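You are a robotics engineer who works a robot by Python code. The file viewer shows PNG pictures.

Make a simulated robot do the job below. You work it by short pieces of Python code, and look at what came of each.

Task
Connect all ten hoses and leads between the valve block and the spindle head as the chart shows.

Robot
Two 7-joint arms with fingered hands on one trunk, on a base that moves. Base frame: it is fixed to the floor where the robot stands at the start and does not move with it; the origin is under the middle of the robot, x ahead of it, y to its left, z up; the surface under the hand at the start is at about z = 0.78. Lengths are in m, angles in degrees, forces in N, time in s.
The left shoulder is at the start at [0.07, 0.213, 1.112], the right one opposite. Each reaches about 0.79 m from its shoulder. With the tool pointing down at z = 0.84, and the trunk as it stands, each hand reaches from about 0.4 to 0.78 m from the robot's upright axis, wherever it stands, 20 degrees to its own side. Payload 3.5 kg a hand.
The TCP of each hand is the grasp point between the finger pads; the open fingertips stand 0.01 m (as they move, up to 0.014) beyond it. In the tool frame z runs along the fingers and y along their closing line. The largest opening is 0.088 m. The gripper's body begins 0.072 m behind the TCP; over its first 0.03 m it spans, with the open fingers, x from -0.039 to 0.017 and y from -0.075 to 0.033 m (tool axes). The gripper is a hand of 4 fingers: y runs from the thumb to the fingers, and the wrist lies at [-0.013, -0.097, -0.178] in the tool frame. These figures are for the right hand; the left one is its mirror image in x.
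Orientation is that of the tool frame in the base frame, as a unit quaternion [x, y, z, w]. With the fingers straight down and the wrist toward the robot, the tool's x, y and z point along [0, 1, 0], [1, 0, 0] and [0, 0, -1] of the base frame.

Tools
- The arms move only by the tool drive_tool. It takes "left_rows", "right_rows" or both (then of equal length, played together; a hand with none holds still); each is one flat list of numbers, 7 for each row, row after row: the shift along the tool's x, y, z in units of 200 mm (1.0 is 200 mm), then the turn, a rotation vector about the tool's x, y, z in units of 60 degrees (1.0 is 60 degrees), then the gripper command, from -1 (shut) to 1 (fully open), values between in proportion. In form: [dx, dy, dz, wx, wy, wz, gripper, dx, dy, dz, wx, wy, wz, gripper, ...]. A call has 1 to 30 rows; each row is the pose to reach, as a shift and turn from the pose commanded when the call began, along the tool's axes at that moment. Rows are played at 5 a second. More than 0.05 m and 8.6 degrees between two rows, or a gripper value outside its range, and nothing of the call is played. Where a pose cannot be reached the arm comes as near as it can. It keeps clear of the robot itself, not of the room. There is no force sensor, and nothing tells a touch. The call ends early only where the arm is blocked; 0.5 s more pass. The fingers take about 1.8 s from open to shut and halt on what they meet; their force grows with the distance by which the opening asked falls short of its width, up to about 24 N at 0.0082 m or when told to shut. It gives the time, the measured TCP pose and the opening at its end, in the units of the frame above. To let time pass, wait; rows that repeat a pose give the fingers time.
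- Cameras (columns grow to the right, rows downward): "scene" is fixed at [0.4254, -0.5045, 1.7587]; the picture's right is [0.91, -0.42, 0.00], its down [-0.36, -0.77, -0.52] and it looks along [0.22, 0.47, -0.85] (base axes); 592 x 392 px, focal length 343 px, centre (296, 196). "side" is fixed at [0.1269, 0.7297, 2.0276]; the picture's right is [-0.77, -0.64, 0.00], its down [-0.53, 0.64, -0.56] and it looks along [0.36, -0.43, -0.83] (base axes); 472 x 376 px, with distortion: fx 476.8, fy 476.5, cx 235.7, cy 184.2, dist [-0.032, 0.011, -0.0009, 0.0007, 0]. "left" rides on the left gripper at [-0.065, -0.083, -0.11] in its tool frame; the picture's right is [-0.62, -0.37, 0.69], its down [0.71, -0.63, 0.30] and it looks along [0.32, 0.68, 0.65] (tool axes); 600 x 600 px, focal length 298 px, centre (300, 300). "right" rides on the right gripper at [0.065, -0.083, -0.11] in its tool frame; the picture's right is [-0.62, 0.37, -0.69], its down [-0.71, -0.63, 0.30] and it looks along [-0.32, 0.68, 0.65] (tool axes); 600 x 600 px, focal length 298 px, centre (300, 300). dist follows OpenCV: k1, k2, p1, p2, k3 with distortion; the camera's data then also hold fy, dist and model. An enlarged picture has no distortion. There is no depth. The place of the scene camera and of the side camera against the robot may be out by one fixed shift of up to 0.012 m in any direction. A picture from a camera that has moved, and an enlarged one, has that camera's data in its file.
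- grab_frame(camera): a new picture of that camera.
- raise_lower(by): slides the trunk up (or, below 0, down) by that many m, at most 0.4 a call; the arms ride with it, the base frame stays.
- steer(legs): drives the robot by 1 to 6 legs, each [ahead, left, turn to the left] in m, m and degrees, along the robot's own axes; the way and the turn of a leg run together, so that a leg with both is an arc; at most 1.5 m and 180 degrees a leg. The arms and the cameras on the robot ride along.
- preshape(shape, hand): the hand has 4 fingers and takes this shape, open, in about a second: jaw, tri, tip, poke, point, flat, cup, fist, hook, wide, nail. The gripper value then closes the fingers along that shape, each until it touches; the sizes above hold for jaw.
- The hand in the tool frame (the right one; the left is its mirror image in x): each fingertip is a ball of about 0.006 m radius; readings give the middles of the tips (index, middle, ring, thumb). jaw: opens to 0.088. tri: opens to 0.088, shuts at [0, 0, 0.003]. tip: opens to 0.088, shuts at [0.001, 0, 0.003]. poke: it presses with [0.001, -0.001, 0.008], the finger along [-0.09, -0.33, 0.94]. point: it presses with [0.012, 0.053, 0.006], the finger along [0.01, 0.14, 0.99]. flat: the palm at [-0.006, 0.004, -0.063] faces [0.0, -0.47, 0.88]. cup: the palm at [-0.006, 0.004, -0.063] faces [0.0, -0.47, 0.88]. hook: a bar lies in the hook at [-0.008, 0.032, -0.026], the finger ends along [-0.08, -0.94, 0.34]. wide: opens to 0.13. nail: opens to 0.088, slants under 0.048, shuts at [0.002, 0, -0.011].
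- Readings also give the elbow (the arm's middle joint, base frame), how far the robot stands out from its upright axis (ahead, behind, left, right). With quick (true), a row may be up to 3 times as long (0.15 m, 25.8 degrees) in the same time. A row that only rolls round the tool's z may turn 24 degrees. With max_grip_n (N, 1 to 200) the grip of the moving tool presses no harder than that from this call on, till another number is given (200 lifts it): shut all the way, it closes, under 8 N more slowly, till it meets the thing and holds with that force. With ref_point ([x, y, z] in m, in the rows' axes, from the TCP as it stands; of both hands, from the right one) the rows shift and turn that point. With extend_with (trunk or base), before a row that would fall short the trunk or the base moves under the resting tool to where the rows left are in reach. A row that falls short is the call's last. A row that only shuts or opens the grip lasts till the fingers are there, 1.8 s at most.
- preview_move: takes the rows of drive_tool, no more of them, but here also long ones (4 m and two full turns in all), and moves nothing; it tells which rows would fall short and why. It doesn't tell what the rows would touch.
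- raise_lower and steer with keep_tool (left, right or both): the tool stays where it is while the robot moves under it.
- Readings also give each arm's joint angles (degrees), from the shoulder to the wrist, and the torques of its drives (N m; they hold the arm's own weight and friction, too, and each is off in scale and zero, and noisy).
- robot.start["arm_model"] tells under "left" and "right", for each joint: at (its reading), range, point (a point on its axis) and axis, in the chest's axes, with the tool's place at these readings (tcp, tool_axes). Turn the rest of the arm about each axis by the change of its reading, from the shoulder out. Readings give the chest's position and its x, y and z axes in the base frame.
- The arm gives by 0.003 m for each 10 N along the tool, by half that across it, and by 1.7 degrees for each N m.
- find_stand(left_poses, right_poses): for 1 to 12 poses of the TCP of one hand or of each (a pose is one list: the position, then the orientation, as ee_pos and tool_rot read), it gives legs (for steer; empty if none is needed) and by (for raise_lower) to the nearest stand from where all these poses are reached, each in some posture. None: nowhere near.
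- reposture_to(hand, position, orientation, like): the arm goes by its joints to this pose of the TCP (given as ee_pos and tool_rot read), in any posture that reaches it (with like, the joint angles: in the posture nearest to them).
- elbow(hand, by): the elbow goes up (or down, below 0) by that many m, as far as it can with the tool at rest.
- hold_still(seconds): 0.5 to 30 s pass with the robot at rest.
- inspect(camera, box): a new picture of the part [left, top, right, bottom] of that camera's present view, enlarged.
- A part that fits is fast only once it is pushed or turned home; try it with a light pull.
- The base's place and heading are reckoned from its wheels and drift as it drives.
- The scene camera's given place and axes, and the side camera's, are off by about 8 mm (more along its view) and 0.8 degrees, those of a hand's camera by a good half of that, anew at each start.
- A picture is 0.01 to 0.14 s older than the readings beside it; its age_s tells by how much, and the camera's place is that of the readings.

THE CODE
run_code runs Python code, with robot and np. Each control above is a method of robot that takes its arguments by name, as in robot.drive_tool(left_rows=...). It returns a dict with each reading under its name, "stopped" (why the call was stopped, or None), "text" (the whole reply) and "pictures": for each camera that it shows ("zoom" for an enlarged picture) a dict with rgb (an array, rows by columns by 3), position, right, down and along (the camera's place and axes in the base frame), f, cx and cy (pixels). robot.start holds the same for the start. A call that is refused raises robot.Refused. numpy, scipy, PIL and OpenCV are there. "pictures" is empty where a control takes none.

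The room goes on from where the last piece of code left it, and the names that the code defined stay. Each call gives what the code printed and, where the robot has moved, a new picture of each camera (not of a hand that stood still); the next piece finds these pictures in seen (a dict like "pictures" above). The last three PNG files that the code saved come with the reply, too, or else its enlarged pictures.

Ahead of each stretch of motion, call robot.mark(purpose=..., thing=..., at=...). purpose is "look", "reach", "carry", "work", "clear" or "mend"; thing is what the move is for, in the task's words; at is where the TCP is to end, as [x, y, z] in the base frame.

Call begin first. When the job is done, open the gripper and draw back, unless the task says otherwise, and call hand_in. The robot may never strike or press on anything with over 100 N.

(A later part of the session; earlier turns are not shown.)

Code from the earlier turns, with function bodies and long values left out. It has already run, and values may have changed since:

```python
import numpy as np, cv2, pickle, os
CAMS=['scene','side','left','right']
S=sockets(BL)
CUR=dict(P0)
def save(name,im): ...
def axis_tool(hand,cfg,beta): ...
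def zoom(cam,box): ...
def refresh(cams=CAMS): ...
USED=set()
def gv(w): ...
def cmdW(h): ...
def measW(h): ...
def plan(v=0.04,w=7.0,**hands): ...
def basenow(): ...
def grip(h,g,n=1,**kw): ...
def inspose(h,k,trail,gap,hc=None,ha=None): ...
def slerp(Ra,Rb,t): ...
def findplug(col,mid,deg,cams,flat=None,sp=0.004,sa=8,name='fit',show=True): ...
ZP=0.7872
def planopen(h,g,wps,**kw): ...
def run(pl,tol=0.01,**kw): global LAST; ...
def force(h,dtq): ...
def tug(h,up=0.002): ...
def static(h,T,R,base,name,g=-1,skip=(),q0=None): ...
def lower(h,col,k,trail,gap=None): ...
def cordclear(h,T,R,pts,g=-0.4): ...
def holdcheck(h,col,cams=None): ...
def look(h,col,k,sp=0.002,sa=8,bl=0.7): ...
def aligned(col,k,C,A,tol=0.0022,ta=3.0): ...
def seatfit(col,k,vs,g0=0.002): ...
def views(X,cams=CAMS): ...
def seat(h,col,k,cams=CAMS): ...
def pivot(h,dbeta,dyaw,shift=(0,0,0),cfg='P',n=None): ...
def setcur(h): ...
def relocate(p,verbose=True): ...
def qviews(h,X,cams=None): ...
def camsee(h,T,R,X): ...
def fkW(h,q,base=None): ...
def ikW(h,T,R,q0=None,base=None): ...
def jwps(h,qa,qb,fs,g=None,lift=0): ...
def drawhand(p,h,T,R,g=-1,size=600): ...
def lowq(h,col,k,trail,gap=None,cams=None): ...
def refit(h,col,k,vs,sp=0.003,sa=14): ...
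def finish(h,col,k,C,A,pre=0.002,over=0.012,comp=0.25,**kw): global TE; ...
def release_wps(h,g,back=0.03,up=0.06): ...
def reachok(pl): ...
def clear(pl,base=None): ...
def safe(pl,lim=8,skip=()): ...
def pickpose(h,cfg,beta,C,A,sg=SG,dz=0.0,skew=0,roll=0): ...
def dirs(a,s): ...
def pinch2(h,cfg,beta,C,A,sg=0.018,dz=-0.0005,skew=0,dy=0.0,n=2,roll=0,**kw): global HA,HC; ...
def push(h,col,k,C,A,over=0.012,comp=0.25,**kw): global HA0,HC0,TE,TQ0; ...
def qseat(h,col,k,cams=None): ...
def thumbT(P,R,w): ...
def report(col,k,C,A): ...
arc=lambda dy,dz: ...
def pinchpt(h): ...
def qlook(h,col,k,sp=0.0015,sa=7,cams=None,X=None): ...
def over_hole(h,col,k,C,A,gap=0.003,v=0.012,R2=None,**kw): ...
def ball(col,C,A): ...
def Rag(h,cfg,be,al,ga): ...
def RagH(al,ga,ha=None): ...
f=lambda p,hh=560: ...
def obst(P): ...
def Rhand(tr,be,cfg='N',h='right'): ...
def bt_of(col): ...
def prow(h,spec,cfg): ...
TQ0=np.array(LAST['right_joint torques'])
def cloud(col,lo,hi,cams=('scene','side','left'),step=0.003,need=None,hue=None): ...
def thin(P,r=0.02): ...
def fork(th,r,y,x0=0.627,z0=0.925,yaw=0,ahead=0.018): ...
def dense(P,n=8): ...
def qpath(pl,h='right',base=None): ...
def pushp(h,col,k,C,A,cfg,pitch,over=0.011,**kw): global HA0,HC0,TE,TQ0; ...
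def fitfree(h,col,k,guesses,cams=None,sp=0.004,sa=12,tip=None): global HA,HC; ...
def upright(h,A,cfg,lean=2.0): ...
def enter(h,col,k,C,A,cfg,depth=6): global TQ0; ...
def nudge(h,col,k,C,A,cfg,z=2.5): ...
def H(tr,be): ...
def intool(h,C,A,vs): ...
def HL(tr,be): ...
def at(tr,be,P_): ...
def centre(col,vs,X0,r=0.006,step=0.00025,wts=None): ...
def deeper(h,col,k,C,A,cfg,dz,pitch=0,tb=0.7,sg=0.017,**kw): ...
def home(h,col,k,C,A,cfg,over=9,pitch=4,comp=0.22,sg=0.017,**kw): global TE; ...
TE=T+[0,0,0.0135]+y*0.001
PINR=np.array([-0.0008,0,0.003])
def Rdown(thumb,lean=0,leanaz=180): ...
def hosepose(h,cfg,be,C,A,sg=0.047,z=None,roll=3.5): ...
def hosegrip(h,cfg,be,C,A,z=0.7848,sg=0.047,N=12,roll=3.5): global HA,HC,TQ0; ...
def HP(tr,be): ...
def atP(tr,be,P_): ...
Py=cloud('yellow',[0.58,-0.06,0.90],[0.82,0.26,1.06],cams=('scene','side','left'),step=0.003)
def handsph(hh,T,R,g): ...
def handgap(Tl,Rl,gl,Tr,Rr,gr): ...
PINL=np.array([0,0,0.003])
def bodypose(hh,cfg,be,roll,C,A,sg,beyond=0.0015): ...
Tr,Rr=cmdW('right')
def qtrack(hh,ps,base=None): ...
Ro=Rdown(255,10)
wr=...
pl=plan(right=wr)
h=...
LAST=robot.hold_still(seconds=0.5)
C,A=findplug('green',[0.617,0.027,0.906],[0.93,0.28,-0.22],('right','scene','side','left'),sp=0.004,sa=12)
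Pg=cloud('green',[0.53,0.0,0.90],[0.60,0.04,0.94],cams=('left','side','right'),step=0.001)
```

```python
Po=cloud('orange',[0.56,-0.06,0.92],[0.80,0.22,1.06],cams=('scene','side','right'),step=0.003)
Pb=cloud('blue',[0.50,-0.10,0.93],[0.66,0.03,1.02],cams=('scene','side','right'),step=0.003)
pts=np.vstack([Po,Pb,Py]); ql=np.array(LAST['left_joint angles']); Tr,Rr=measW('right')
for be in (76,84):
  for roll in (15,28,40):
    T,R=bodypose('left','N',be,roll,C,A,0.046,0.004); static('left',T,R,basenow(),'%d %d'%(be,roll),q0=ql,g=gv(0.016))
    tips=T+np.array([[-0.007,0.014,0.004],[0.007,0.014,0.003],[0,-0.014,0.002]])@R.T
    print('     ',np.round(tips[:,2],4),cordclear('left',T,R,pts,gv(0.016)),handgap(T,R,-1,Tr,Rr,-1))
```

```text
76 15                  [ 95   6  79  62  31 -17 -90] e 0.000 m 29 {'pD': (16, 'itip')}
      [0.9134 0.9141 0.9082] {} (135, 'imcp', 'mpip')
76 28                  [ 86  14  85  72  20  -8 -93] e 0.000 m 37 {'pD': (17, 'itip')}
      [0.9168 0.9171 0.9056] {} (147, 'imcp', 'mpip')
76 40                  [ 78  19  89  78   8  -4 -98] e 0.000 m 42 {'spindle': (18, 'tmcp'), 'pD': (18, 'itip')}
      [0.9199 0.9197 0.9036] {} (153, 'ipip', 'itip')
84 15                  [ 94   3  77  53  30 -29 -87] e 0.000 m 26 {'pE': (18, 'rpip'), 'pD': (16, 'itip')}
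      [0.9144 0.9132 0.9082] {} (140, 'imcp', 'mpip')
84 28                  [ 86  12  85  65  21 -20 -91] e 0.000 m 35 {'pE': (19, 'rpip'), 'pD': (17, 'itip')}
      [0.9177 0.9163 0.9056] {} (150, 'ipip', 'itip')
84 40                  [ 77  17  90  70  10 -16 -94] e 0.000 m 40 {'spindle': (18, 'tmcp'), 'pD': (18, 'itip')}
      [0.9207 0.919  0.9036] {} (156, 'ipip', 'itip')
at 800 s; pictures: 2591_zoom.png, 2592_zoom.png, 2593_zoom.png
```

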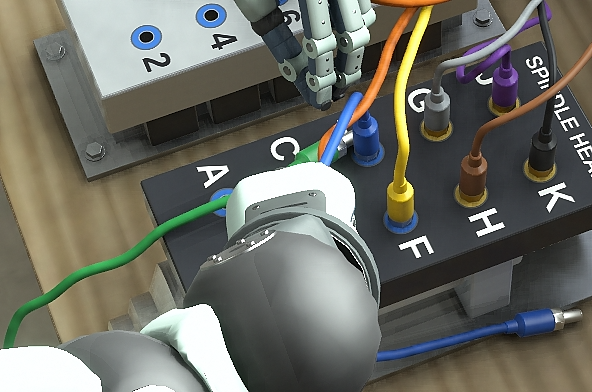

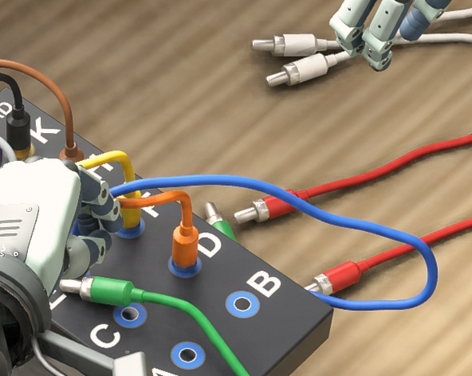

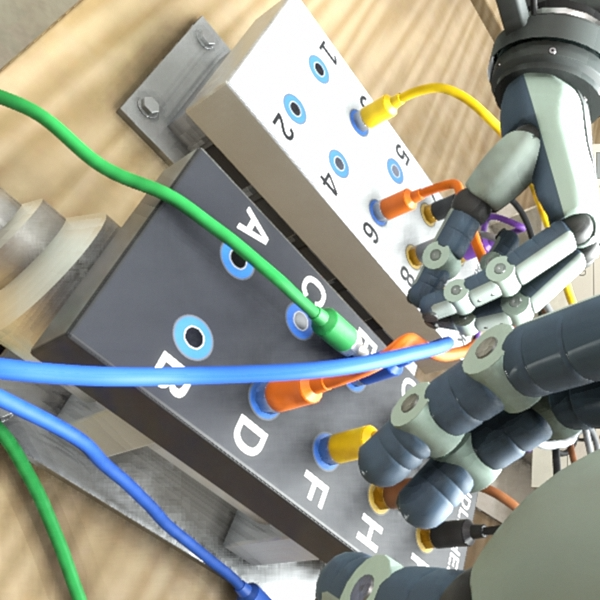

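```python
Tg,Rg=bodypose('left','N',80,22,C,A,0.046,0.004); g=gv(0.017); Tl,Rl=cmdW('left')
pl=plan(v=0.02,left=[(Tl+[-0.012,0.006,0.0],slerp(Rl,Rg,0.4),g),(Tg-0.024*Rg[:,2],Rg,g)])
if safe(pl):
    robot.mark(purpose='mend',thing='green hose, behind its plug',at=[float(x) for x in Tg]); run(pl)
refresh(CAMS)
C,A=findplug('green',C-0.016*A,A,('left','right','side'),sp=0.003,sa=8)
Tm,Rm=measW('left'); print('off',Tm-cmdW('left')[0],np.round(np.array(LAST['left_fingertips'])[[0,1,3]]*1000,1).tolist()); print('grip point in tool',np.round((C-0.046*A-Tm)@Rm*1000,1),A@Rm)
```

```text
left 5 rows; margin (35, 4) err 0.0000 end q [ 93.  12.  84.  68.  27. -17. -88.] {'spindle': (27.3, 'ttip', 4), 'pE': (27.0, 'itip', 0), 'pD': (28.6, 'itip', 4)}
left t=801.7 at [0.5876 0.0233 0.9356] off [ 0.2 -1.1 -0.3] 0.2 deg open 0.016 q [ 90.  12.  90.  67.  33. -15. -93.] cz 1.106
fit shoulder [0.6315 0.0296 0.9028] dir 17.6 slope -14.0 [('left', 0.22), ('right', 0.33), ('side', 0.06)]
off [ 0.0002 -0.0011 -0.0003] [[-6.3, 14.7, 2.7], [7.8, 14.0, 3.4], [0.0, -15.5, 2.0]]
grip point in tool [ 0.8 -1.1 22.8] [0.9872 0.0002 0.1596]
at 802 s; pictures: scene, left, side, fit.png
```

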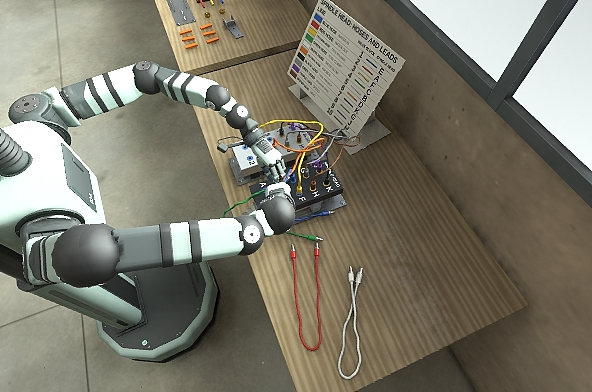

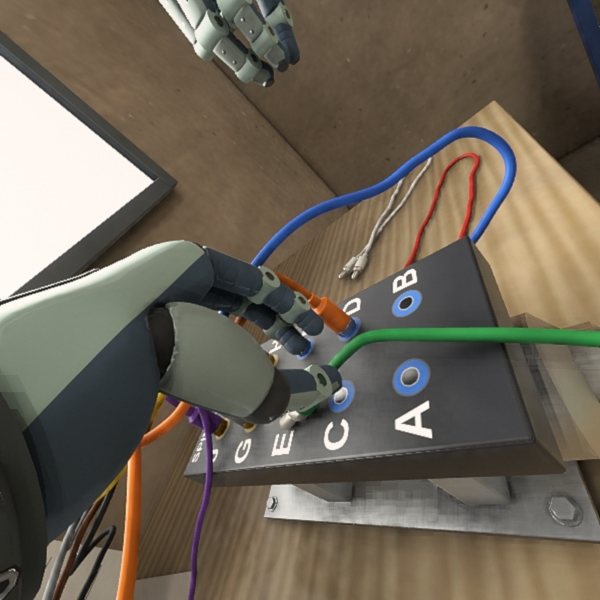

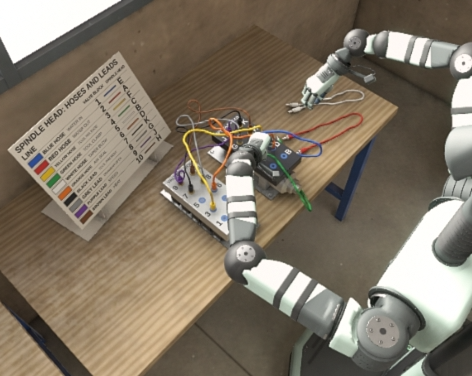

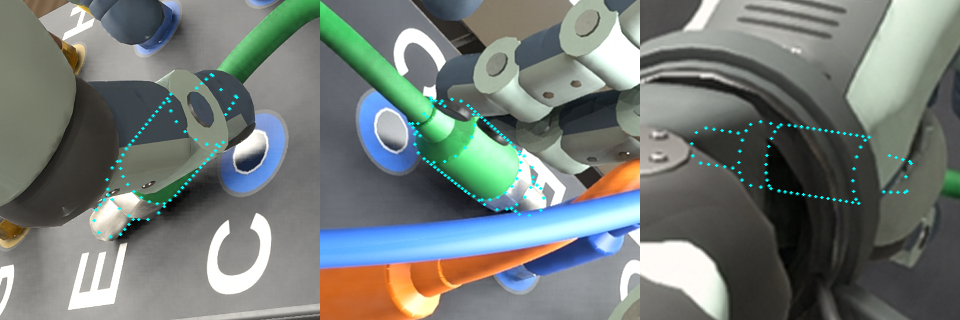

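```python
T,R=cmdW('left'); Tn=T+R@np.array([0.0003,-0.0008,0.0238])
pl=plan(v=0.01,left=[(Tn,R)])
if safe(pl) and run(pl):
    grip('left',-1,2,max_grip_n=12); print(np.round(np.array(LAST['left_fingertips'])[[0,1,3]]*1000,1).tolist())
    Tm,Rm=measW('left'); HC=(C-Tm)@Rm; HA=A@Rm
    C,A,vs=qlook(h,'green',None,sp=0.003,sa=10,cams=('left','right','scene')); intool(h,C,A,vs)
```

```text
left 4 rows; margin (33, 3) err 0.0000 end q [ 90.  10.  83.  65.  26. -16. -91.] {'spindle': (5.0, 'ttip', 3), 'pE': (20.9, 'rpip', 3), 'pD': (16.9, 'itip', 3)}
left t=802.9 at [0.5903 0.0173 0.9143] off [1.8 1.  0.8] 0.4 deg open 0.0169 q [ 88.  10.  89.  65.  30. -14. -94.] cz 1.1077
left t=804.6 at [0.5897 0.015  0.9139] off [ 1.2 -1.3  0.4] 0.2 deg open 0.0 q [ 88.  10.  89.  65.  30. -14. -94.] cz 1.1059
[[-8.4, 2.5, 3.4], [6.5, 4.6, 3.7], [0.5, -6.6, 4.6]]
   left rings ['A', 'B', 'C'][ 0.46 -0.1  -0.29  0.12 -0.02  0.13]
   right rings []
held [ 0.0445 -0.0006  0.0063] [0.9964 0.0059 0.0844] beta 85.2 pinch at s=-44.7 off [-0.1 -0.7  1.5] [('left', 0.31), ('right', 0.12), ('scene', 0.22)]
  tips s [-52.3 -37.4 -43.4] beyond axis [1.7 0.8 2.2] side [-5.1 -7.1  4.1]
  in tool: slid 2.1 s [-53.4 -38.5 -44.4] beyond [ 0.2 -0.6 -0.2] beta 85 side tilt 0 tips [[-8.4, 2.5, 3.4], [6.5, 4.6, 3.7], [0.5, -6.6, 4.6]]
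at 805 s; pictures: scene, left, side, held.png
```

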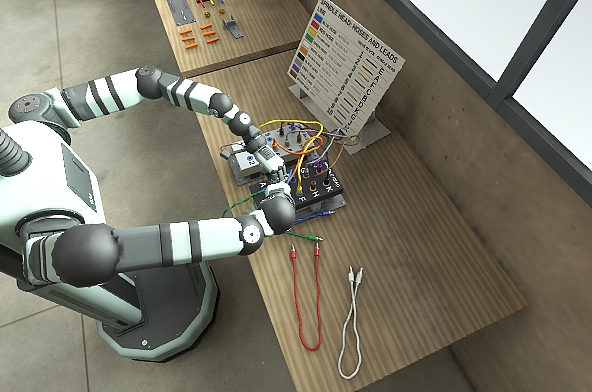

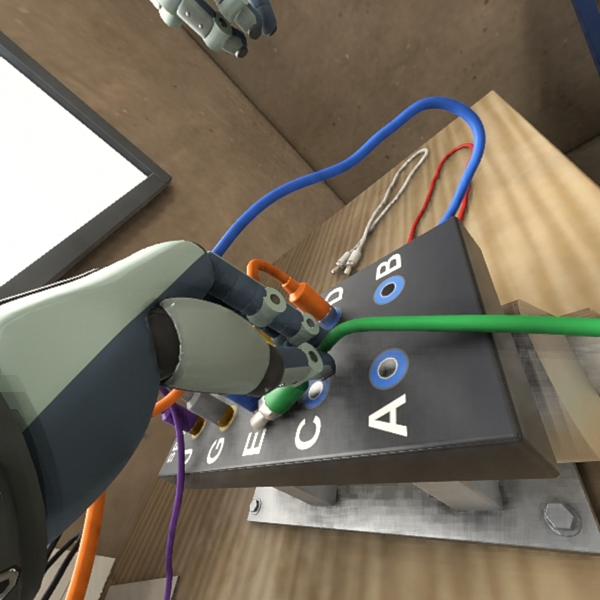

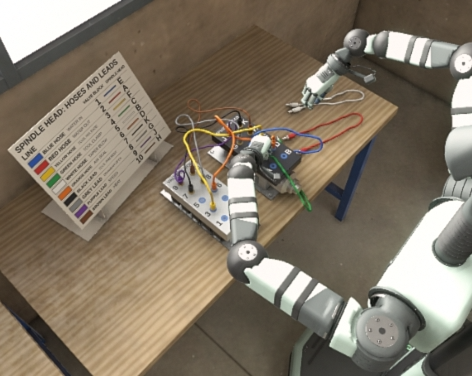

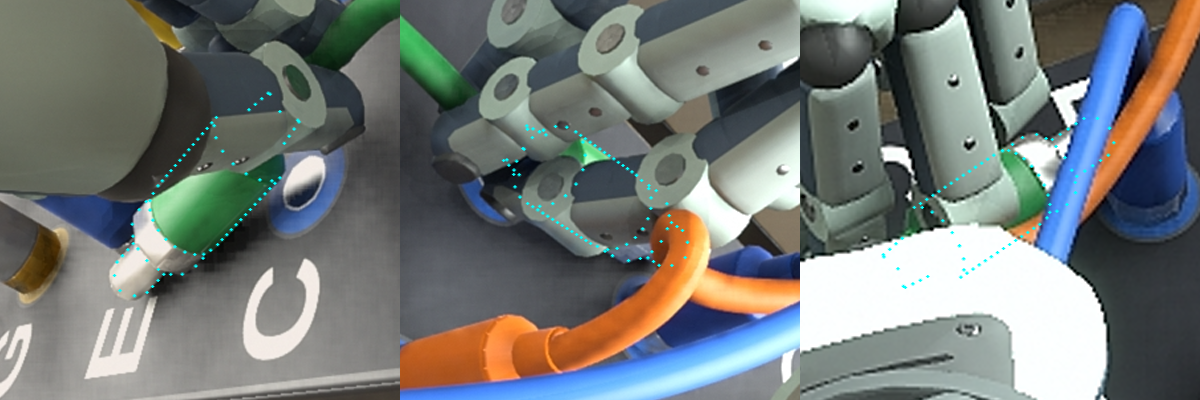

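```python
T,R=cmdW(h); Ti,Ri=inspose(h,'C',100,0.030)
wps=[(T+[-0.002,0.004,0.022],slerp(R,Ri,0.12)),((T+Ti)/2+[0,0.008,0.03],slerp(R,Ri,0.55)),(Ti+[0,0.002,0],Ri)]
pl=plan(v=0.02,w=7,left=wps)
print([round(float((a+b@(HC+0.014*HA))[2]),3) for a,b,c in pl[h]],[cordclear(h,a,b,pts,-1) for a,b,c in pl[h]])
if safe(pl):
    robot.mark(purpose='carry',thing='green hose plug to socket C',at=[float(x) for x in Ti]); run(pl)
    C,A,vs=qlook(h,'green','C',sp=0.003,sa=10,cams=('left','right','scene')); intool(h,C,A,vs); report('green','C',C,A)
```

```text
[0.904, 0.911, 0.916, 0.92, 0.924, 0.926, 0.926, 0.924, 0.921, 0.918, 0.916, 0.914, 0.913, 0.912, 0.912] [{}, {}, {}, {}, {}, {}, {}, {}, {}, {}, {}, {}, {}, {}, {}]
left 15 rows; margin (34, 0) err 0.0000 end q [ 65.  22.  98.  90.  -8.  22. -26.] {'spindle': (11.3, 'ttip', 0), 'pE': (22.4, 'rpip', 0), 'pD': (22.0, 'itip', 0)}
left t=808.3 at [0.6014 0.0271 0.9698] off [-0.5 -1.1 -1.1] 0.3 deg open 0.0 q [ 49.  17. 121.  90.   4.  22. -43.] cz 1.1078
   left rings ['A', 'B', 'C'][-0.4   0.12 -1.25 -0.07 -0.02  0.01]
   right rings ['A', 'B', 'C'][-0.02 -0.5  -0.14  0.    0.02  0.08]
held [ 0.0438 -0.001   0.0132] [0.9754 0.027  0.2186] beta 77.4 pinch at s=-44.7 off [-0.3  1.1  1.2] [('left', 0.3), ('right', 0.5), ('scene', 0.35)]
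  tip - socket [ 1.4 -6.7 16.3] shoulder - socket [ 0.8 -4.9 30.1] tilt [ 2.5 -7.4]
  tips s [-51.3 -36.5 -43. ] beyond axis [3.9 0.2 1.9] side [-4.1 -7.6  5.1]
  in tool: slid 3.6 s [-53.9 -39.1 -45.6] beyond [ 1.2 -2.6 -0.7] beta 77 side tilt 1 tips [[-8.3, 2.4, 4.7], [6.9, 6.3, 4.4], [0.5, -6.6, 4.6]]
  ball [ 1.3 -6.5] bottom 14.2 lean 7.9
at 809 s; pictures: scene, left, side, held.png
```

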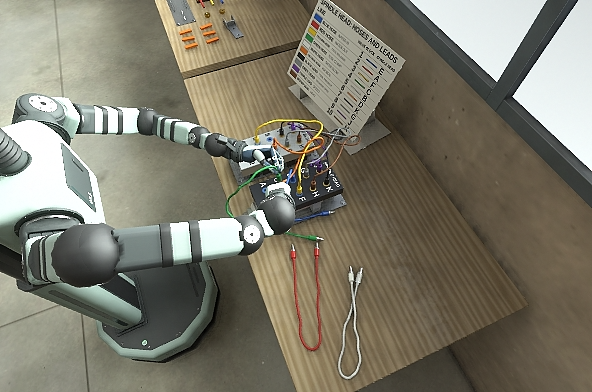

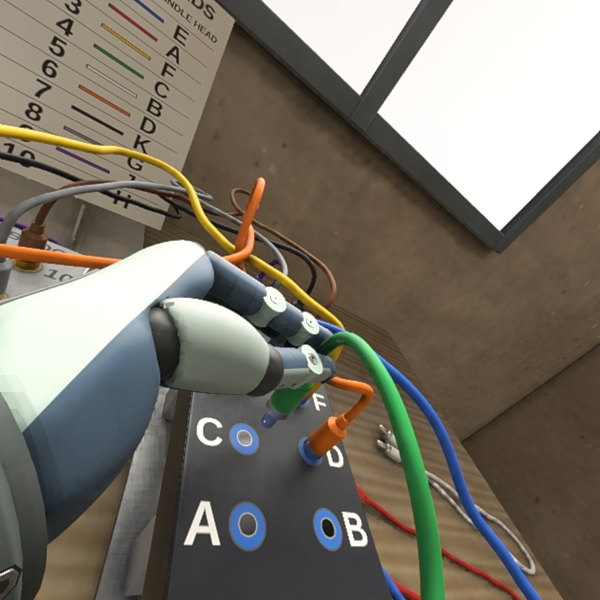

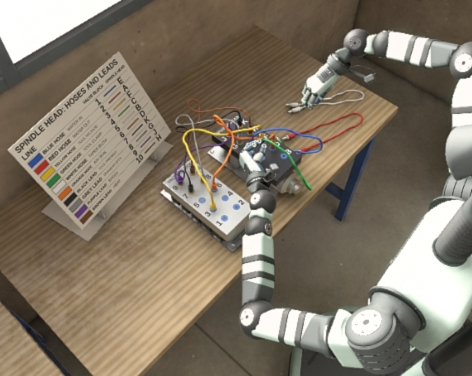

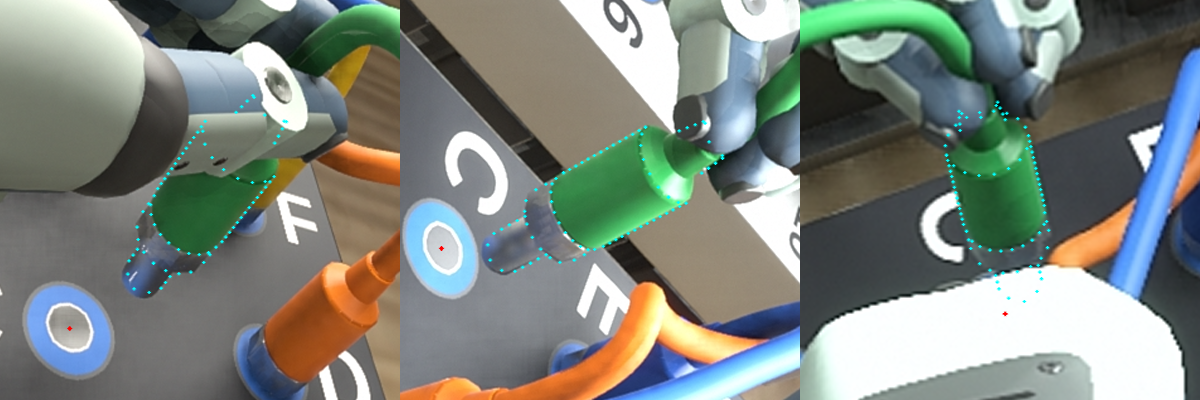

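```python
print(over_hole(h,'green','C',C,A,gap=0.003,R2=upright(h,A,'N',lean=0.0)))
C,A,vs=qlook(h,'green','C',sa=5); report('green','C',C,A)
```

```text
left 3 rows; margin (30, 0) err 0.0000 end q [ 60.  20. 110.  90.   7.  27. -33.] {'pE': (30.7, 'itip', 2)}
left t=810.3 at [0.6033 0.0263 0.9592] off [ 0.2 -0.9 -1.5] 0.2 deg open 0.0 q [ 53.  18. 120.  90.  11.  28. -41.] cz 1.1078
True
   left rings ['A', 'B', 'C'][ 0.26  0.49  0.14 -0.07  0.1   0.07]
   right rings ['A', 'B', 'C'][-0.02 -0.54 -0.1   0.01  0.03  0.08]
held [ 0.0439 -0.0004  0.0139] [0.9747 0.0358 0.2205] beta 77.3 pinch at s=-44.7 off [ 0.  -0.1 -0.1] [('left', 0.29), ('right', 0.44), ('scene', 0.29)]
  tip - socket [ 0.9 -0.5  4.8] shoulder - socket [ 0.7 -0.5 18.8] tilt [ 0.5 -0. ]
  tips s [-50.2 -37.1 -42.8] beyond axis [ 2.6 -0.5  0.6] side [-4.2 -7.9  6.2]
  ball [ 0.8 -0.5] bottom 2.7 lean 0.5
at 810 s; pictures: scene, left, side, held.png
```

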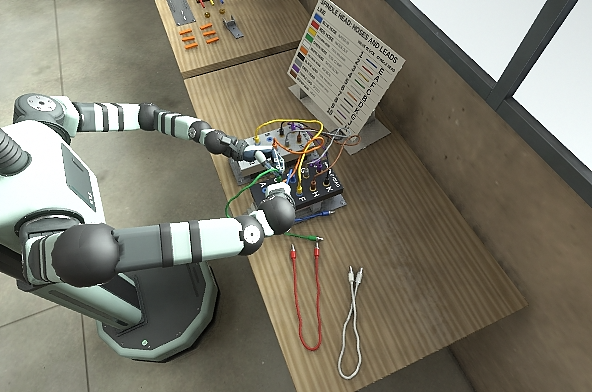

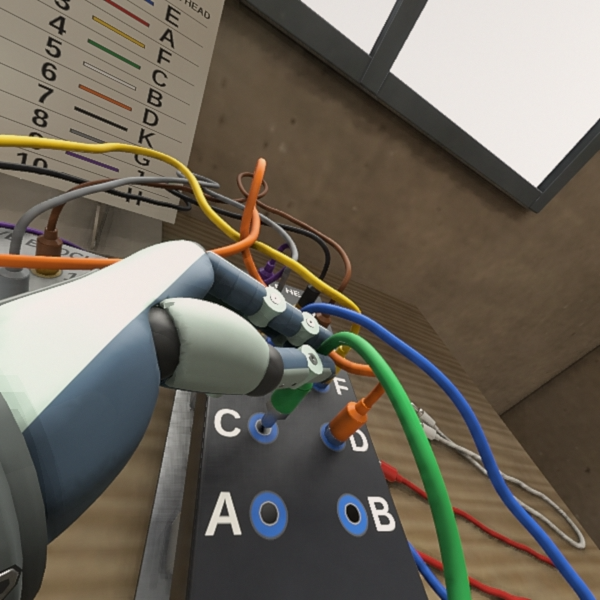

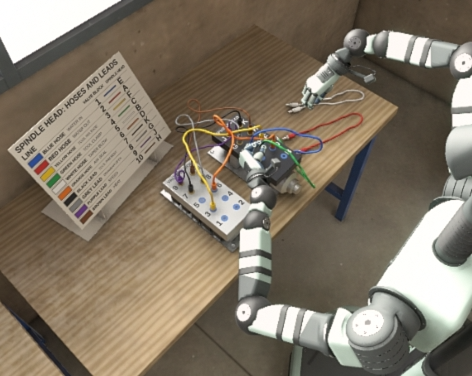

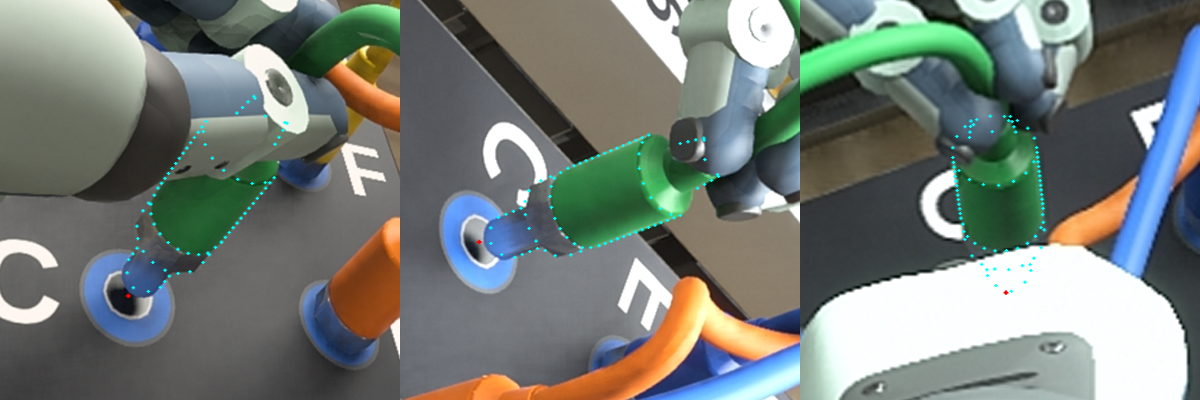

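```python
enter(h,'green','C',C,A,'N',7)
C,A,vs=qlook(h,'green','C',sa=5); report('green','C',C,A)
b=(ball('green',C,A)-S['C'])*1000
if b[2]-4<-3.5 and np.linalg.norm(b[:2])<1.3 and -A[2]>np.cos(np.radians(5)):
    deeper(h,'green','C',C,A,'N',7,pitch=1,tb=0,sg=0.045)
    C,A,vs=qlook(h,'green','C',sa=5); report('green','C',C,A)
```

```text
left t=811.7 at [0.6028 0.0267 0.9515] off [ 0.5 -1.   0.5] 0.4 deg open 0.0 q [ 52.  18. 119.  90.  10.  27. -42.] cz 1.1079
force [0.3 0.  3. ]
   left rings ['A', 'B', 'C'][-0.62  0.97  0.19 -0.1  -0.02  0.02]
   right rings ['A', 'B', 'C'][-0.07 -0.44 -0.1   0.02  0.04  0.06]
held [ 0.0423 -0.0004  0.0133] [0.9697 0.0565 0.2378] beta 76.2 pinch at s=-43.4 off [-0.3  1.   0.9] [('left', 0.33), ('right', 0.48), ('scene', 0.2)]
  tip - socket [ 0.3  0.  -3.2] shoulder - socket [-0.1  0.2 10.8] tilt [ 1.9 -0.8]
  tips s [-51.8 -36.  -43.8] beyond axis [3.7 0.  2.1] side [-5.8 -7.6  3.9]
  ball [0.3 0.1] bottom -5.3 lean 2.0
left t=813.2 at [0.6035 0.0266 0.9478] off [-0.4 -0.2  3.7] 0.4 deg open 0.0 q [ 52.  17. 120.  89.  11.  27. -42.] cz 1.1063
force [ 3.  -2.7  4.9]
   left rings ['A', 'B', 'C'][ 0.18  1.46  0.15 -0.09  0.05  0.01]
   right rings ['A', 'B', 'C'][-0.17 -0.42 -0.15  0.04  0.05  0.05]
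held [ 0.0397 -0.0016  0.0125] [0.9736 0.0134 0.2278] beta 76.8 pinch at s=-40.6 off [-0.2  1.   1. ] [('left', 0.31), ('right', 0.46), ('scene', 0.16)]
  tip - socket [-0.   0.2 -7.4] shoulder - socket [0.2 0.1 6.6] tilt [-0.8  0.3]
  tips s [-51.8 -37.3 -44.2] beyond axis [2.7 0.  0.9] side [-5.5 -7.4  5.4]
  ball [-0.   0.1] bottom -9.5 lean 0.9
at 814 s; pictures: scene, left, side, held.png
```

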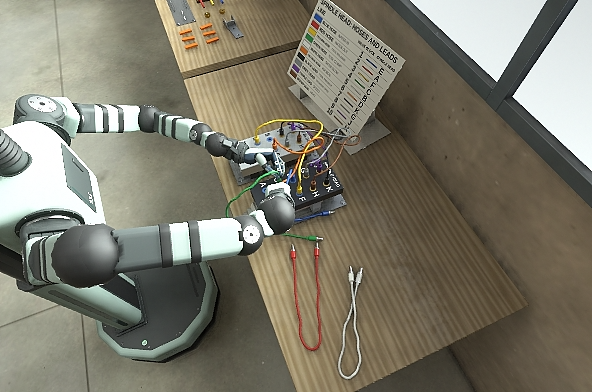

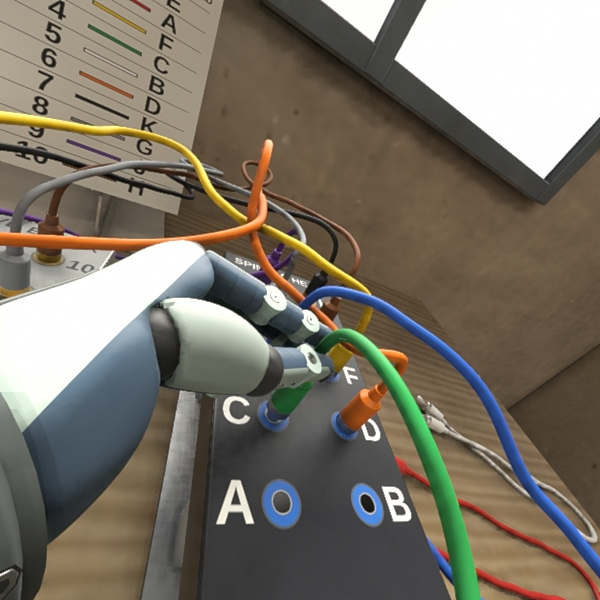

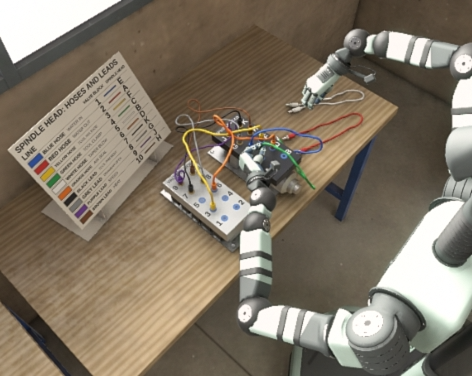

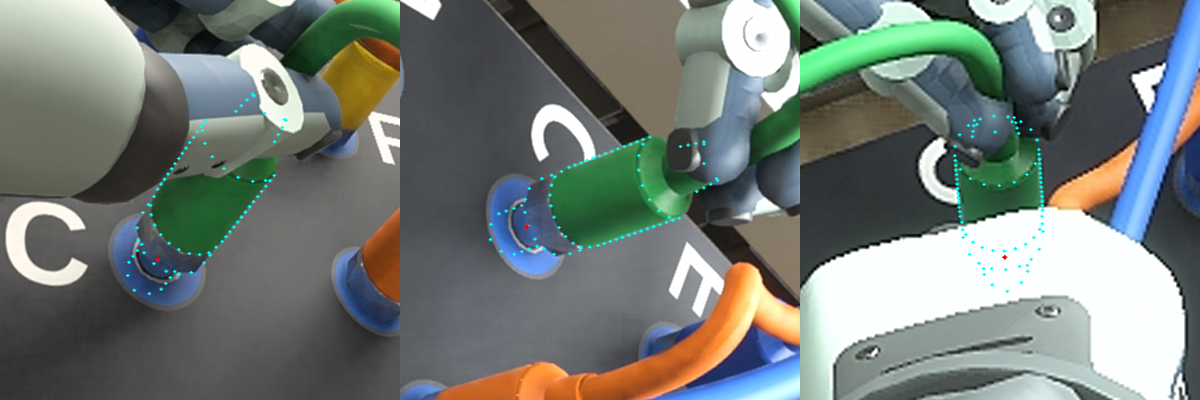

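```python
home(h,'green','C',C,A,'N',over=7.5,pitch=3,comp=0.05,sg=0.035,max_grip_n=16)
C,A,vs=qseat(h,'green','C')
if (C-S['C'])[2]<0.0015:
    robot.mark(purpose='work',thing='light pull on green hose plug in C',at=[float(x) for x in TE+[0,0,0.005]])
    tug(h,0.006); C,A,vs=qseat(h,'green','C')
```

```text
left t=814.7 at [0.6025 0.0272 0.9382] off [-0.5  0.4  7.5] 0.9 deg open 0.0 q [ 53.  17. 119.  89.  12.  29. -42.] cz 1.1062
force [ 1.8 -0.3 11. ]
   left rings ['A', 'B', 'C'][-0.31  1.25  0.45 -0.12 -0.01  0.01]
   right rings ['A', 'B', 'C'][ 0.34  0.21 -0.2   0.02  0.18 -0.03]
seat green C gap 0.6 xy [0.  0.1] top leans [0.2 0.4] [('left', 0.3), ('right', 0.43), ('scene', 0.13)]
left t=816.3 at [0.6055 0.0264 0.9422] off [ 2.1 -0.4 -5. ] 0.7 deg open 0.0 q [ 54.  18. 119.  90.  14.  30. -41.] cz 1.1055
force on hand [  2.1  -1.8 -10.5]
   left rings ['A', 'B', 'C'][ 0.81 -0.06 -0.42 -0.03  0.18  0.01]
   right rings ['A', 'B', 'C'][-0.41  0.43 -0.11 -0.08 -0.01 -0.04]
seat green C gap 3.2 xy [ 0.1 -0.1] top leans [ 0.8 -0.3] [('left', 0.31), ('right', 0.44), ('scene', 0.17)]
at 817 s; pictures: scene, left, side, seat.png
```

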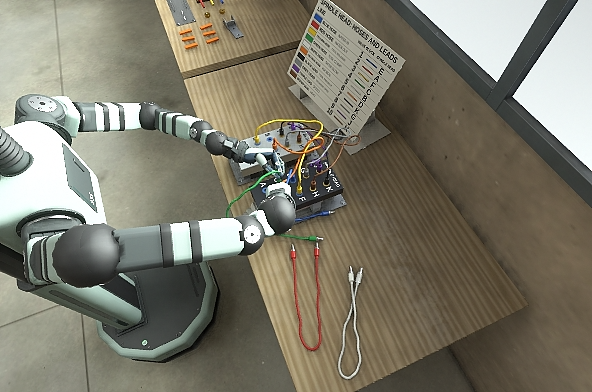

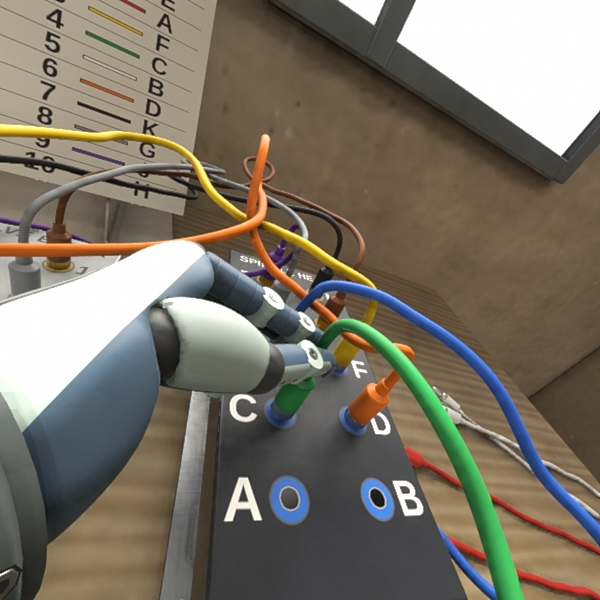

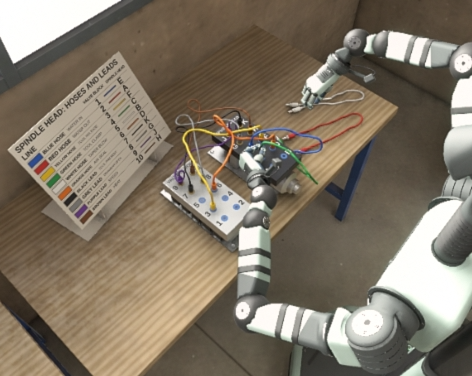

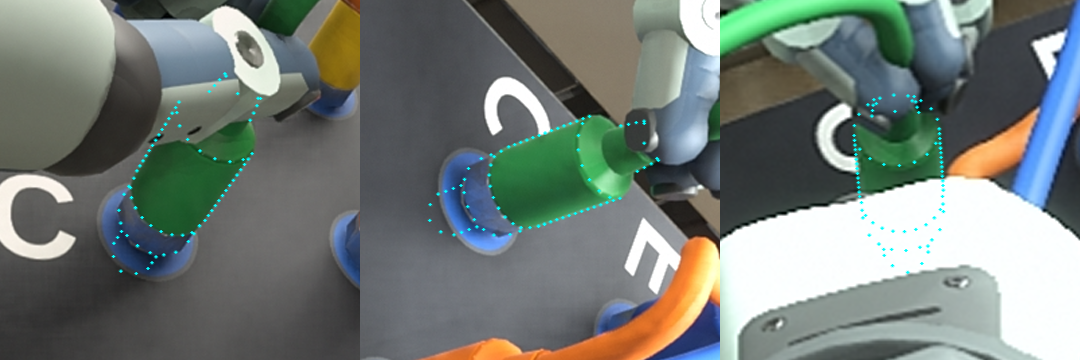

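```python
T,R=cmdW(h); Td=TE-[0,0,0.0105]
robot.mark(purpose='work',thing='press green hose plug home in C',at=[float(x) for x in TE])
run({h:[(T+(Td-T)*f_,R,-1) for f_ in (0.25,0.5,0.75,1,1)]},tol=0.02); print(np.round(force(h,np.array(LAST[h+'_joint torques'])-TQ0),1))
run({h:[(Td+[0,0,z],R,-1) for z in (0.004,0.008,0.009)]}); print(np.round(force(h,np.array(LAST[h+'_joint torques'])-TQ0),1))
C,A,vs=qseat(h,'green','C')
```

```text
left t=817.9 at [0.6044 0.0264 0.9397] off [ 1.  -0.4  9. ] 0.9 deg open 0.0 q [ 52.  17. 119.  89.  12.  28. -43.] cz 1.1079
[1.2 0.5 9. ]
left t=818.5 at [0.6049 0.0258 0.9383] off [ 1.5 -1.  -1.4] 0.4 deg open 0.0 q [ 53.  17. 119.  89.  13.  30. -42.] cz 1.1073
[0.1 1.6 1.4]
   left rings ['A', 'B', 'C'][-0.2   1.3  -1.62 -0.16  0.   -0.05]
   right rings ['A', 'B', 'C'][-0.42  0.47 -0.11 -0.08 -0.01 -0.03]
seat green C gap 1.1 xy [ 0.1 -0.1] top leans [ 1.  -0.7] [('left', 0.31), ('right', 0.43), ('scene', 0.14)]
at 819 s; pictures: scene, left, side, seat.png
```

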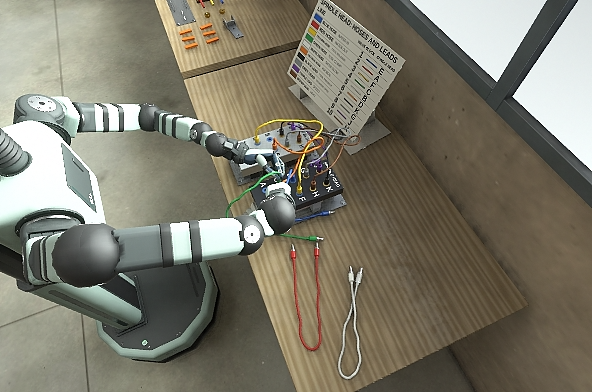

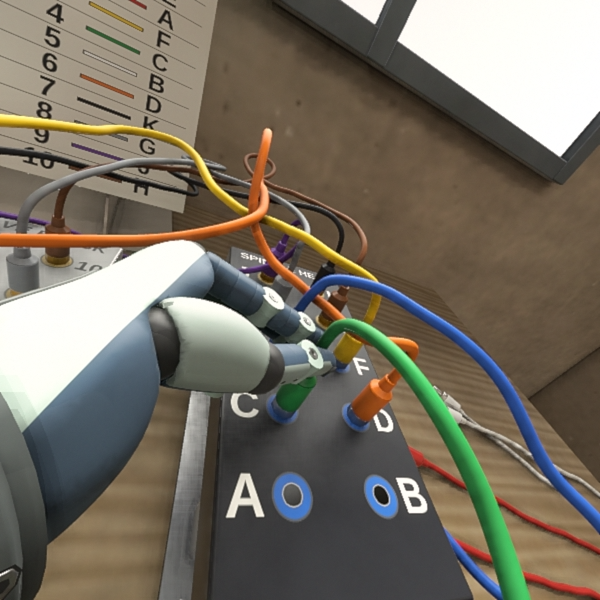

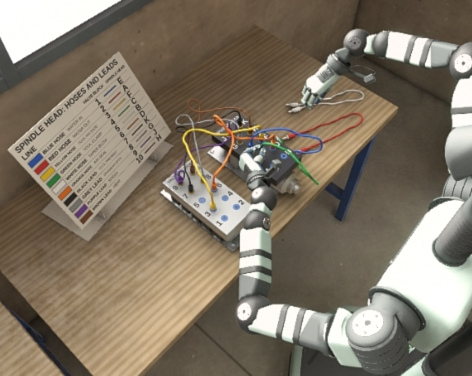

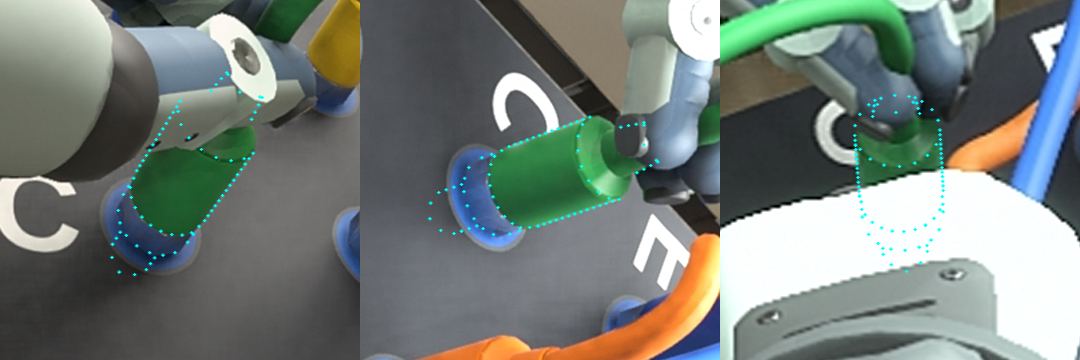

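```python
T,R=cmdW(h); Td=TE-[0,0,0.015]
run({h:[(T+(Td-T)*f_,R,-1) for f_ in (0.3,0.6,0.85,1,1)]},tol=0.025); print(np.round(force(h,np.array(LAST[h+'_joint torques'])-TQ0),1))
C,A,vs=qseat(h,'green','C')
```

```text
left t=819.6 at [0.6045 0.0277 0.9363] off [ 1.1  0.9 10.1] 1.2 deg open 0.0 q [ 53.  17. 119.  88.  11.  28. -43.] cz 1.1057
[ 0.3  1.1 15.7]
   left rings ['A', 'B', 'C'][ 0.46  0.83  0.1  -0.12  0.11  0.  ]
   right rings ['A', 'B', 'C'][-0.06  0.82  0.22 -0.11  0.04 -0.09]
seat green C gap 0.7 xy [ 0.1 -0. ] top leans [ 1.1 -0. ] [('left', 0.31), ('right', 0.43), ('scene', 0.11)]
at 823 s; pictures: scene, side, seat.png
```

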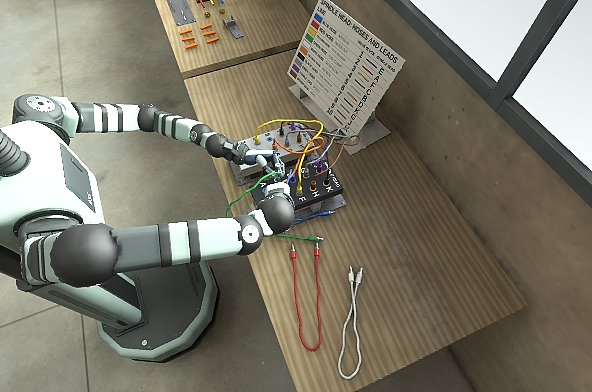

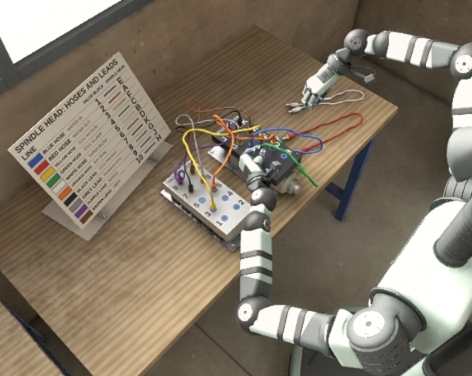

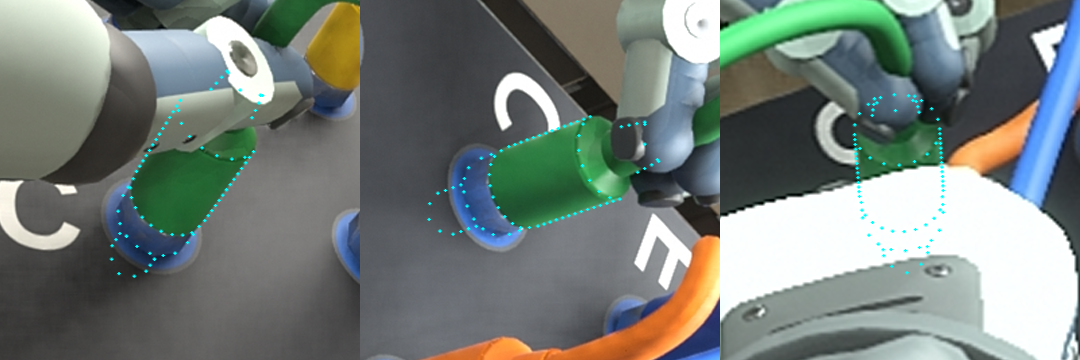

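```python
USED.add('C'); refresh(CAMS)
Pg=cloud('green',[0.36,-0.18,0.775],[0.66,0.06,1.02],cams=('scene','side','right'),step=0.002,need=3); print(np.round(thin(Pg,0.02),3))
Pg2=cloud('green',[0.36,-0.18,0.775],[0.68,0.0,0.86],cams=('scene','right'),step=0.002); print(np.round(thin(Pg2,0.02),3))
save('a',np.hstack([CUR['right']['rgb'],cv2.resize(zoom('scene',[210,150,350,270])['rgb'],(700,600))]))
```

```text
[[ 0.425 -0.003  0.895]
 [ 0.435  0.004  0.911]
 [ 0.45   0.008  0.926]
 [ 0.467  0.008  0.934]
 [ 0.482  0.008  0.945]
 [ 0.494  0.008  0.952]
 [ 0.502  0.006  0.958]
 [ 0.517  0.006  0.964]
 [ 0.53  -0.081  0.812]
 [ 0.533 -0.078  0.8  ]
 [ 0.535  0.01   0.971]
 [ 0.548 -0.091  0.812]
 [ 0.551  0.014  0.978]
 [ 0.562 -0.097  0.806]
 [ 0.559  0.002  0.994]
 [ 0.57   0.019  0.974]
 [ 0.573 -0.103  0.806]
 [ 0.583 -0.107  0.798]
 [ 0.589  0.022  0.968]
 [ 0.591  0.005  0.947]
 [ 0.599 -0.114  0.79 ]
 [ 0.6    0.026  0.955]
 [ 0.605  0.025  0.943]
 [ 0.616 -0.119  0.782]
 [ 0.631 -0.132  0.797]
 [ 0.633 -0.127  0.78 ]
 [ 0.641 -0.139  0.792]
 [ 0.645 -0.123  0.775]]
[[ 0.527 -0.099  0.85 ]
 [ 0.528 -0.088  0.828]
 [ 0.53  -0.08   0.808]
 [ 0.532 -0.071  0.788]
 [ 0.536 -0.067  0.777]
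 [ 0.543 -0.104  0.842]
 [ 0.546 -0.093  0.817]
 [ 0.548 -0.083  0.796]
 [ 0.551 -0.077  0.78 ]
 [ 0.553 -0.116  0.854]
 [ 0.559 -0.107  0.828]
 [ 0.562 -0.096  0.804]
 [ 0.565 -0.087  0.785]
 [ 0.568 -0.121  0.845]
 [ 0.578 -0.132  0.854]
 [ 0.575 -0.111  0.815]
 [ 0.578 -0.101  0.792]
 [ 0.58  -0.093  0.778]
 [ 0.584 -0.125  0.831]
 [ 0.592 -0.138  0.846]
 [ 0.591 -0.116  0.803]
 [ 0.594 -0.106  0.782]
 [ 0.601 -0.148  0.853]
 [ 0.601 -0.13   0.819]
 [ 0.608 -0.142  0.833]
 [ 0.608 -0.119  0.79 ]
 [ 0.614 -0.115  0.777]
 [ 0.614 -0.147  0.841]
 [ 0.617 -0.134  0.807]
 [ 0.624 -0.142  0.819]
 [ 0.627 -0.129  0.788]
 [ 0.634 -0.138  0.801]
 [ 0.638 -0.128  0.78 ]
 [ 0.643 -0.136  0.785]
 [ 0.65  -0.128  0.777]]
at 830 s; pictures: a.png
```

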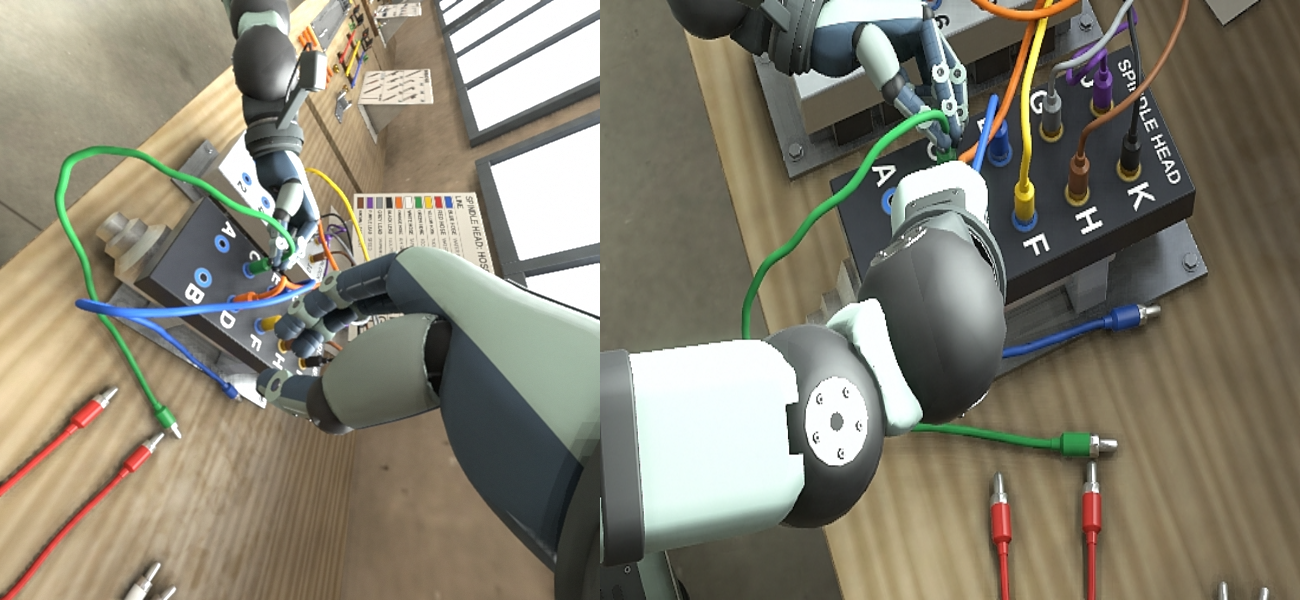

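```python
C2,A2=findplug('green',[0.633,-0.13,0.787],-25,('right','scene'),flat=ZP,sp=0.005,sa=10)
T,R=cmdW('left'); g=gv(0.018); Ro=HL(90,80) if False else R
RL=inspose('left','C',90,0,PINL+0.046*axis_tool('left','N',62),axis_tool('left','N',62))[1]
T0=T+[0,0,0.0105]
wl=[(T0,R,-1,0.006),(T0-0.001*R[:,2],R,g,0.02),(T0-0.035*R[:,2]+[0,0,0.004],R,g,0.02),([0.55,0.14,1.01],slerp(R,RL,0.5),g),([0.50,0.38,1.02],RL,g)]
Tp,Rp=hosepose('right','N',83,C2,A2,0.047,0.7848); Tr,Rr=cmdW('right')
wr=[(Tp+[0,-0.015,0.10],Rp,gv(0.017)),(Tp+[0,0,0.028],Rp,gv(0.017))]
PIN=PINR; Tp,Rp=hosepose('right','N',83,C2,A2,0.047,0.7848)
pl=plan(left=wl,right=wr)
Pb=cloud('blue',[0.44,-0.13,0.79],[0.66,0.03,1.02],cams=('scene','right','left'),step=0.003); print(np.round(thin(Pb,0.03),3))
print([cordclear('right',a,b,Pb,c) for a,b,c in pl['right']]); print([cordclear('left',a,b,np.vstack([Po,Py]),c) for a,b,c in pl['left']])
if safe(pl):
    robot.mark(purpose='reach',thing='green hose, second plug',at=[float(x) for x in Tp]); run(pl)
```

```text
fit shoulder [ 0.6522 -0.1405  0.7872] dir -26.4 slope 0.0 [('right', 0.59), ('scene', 0.22)]
[[ 0.547  0.005  0.927]
 [ 0.552  0.026  0.898]
 [ 0.592 -0.125  0.94 ]
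 [ 0.612 -0.017  0.975]
 [ 0.632  0.008  0.969]
 [ 0.639 -0.079  0.832]
 [ 0.64  -0.029  0.895]
 [ 0.642  0.021  0.952]
 [ 0.655 -0.081  0.827]]
[{}, {}, {}, {}, {}, {}, {'itip': -2}, {'itip': 4, 'idip': 2}, {'mdip': 3}, {}, {'imcp': -1, 'palm': -1}, {'imcp': -5, 'palm': -15}, {'palm': -13, 'heel': 4}, {'palm': 3, 'heel': 0}, {'heel': 1}, {'heel': 3}]
[{}, {}, {}, {}, {}, {}, {}, {}, {}, {}, {}, {}, {}, {}, {}, {}]
left 16 rows; margin (25, 11) err 0.0000 end q [ 88.  83.  95. 110.  27. -21. -25.] {'spindle': (14.8, 'rdip', 0), 'pE': (19.0, 'itip', 3), 'pC': (-5.8, 'ttip', 0)}
right 16 rows; margin (23, 0) err 0.0000 end q [109.  32.  16.  68. -18. -32. -82.] {'table': (26.9, 'ttip', 15), 'spindle': (30.0, 'ipip', 15)}
left t=833.7 at [0.5002 0.3813 1.0207] off [0.2 1.3 0.7] 0.3 deg open 0.0177 q [ 66.  83. 120. 111.  30. -20. -27.] cz 1.1055
right t=833.7 at [ 0.6077 -0.1191  0.816 ] off [-2.   0.5  0.2] 0.3 deg open 0.0168 q [111.  30.   9.  69. -25. -30. -77.] cz 1.1055
at 834 s; pictures: scene, right, left, side, fit.png
```

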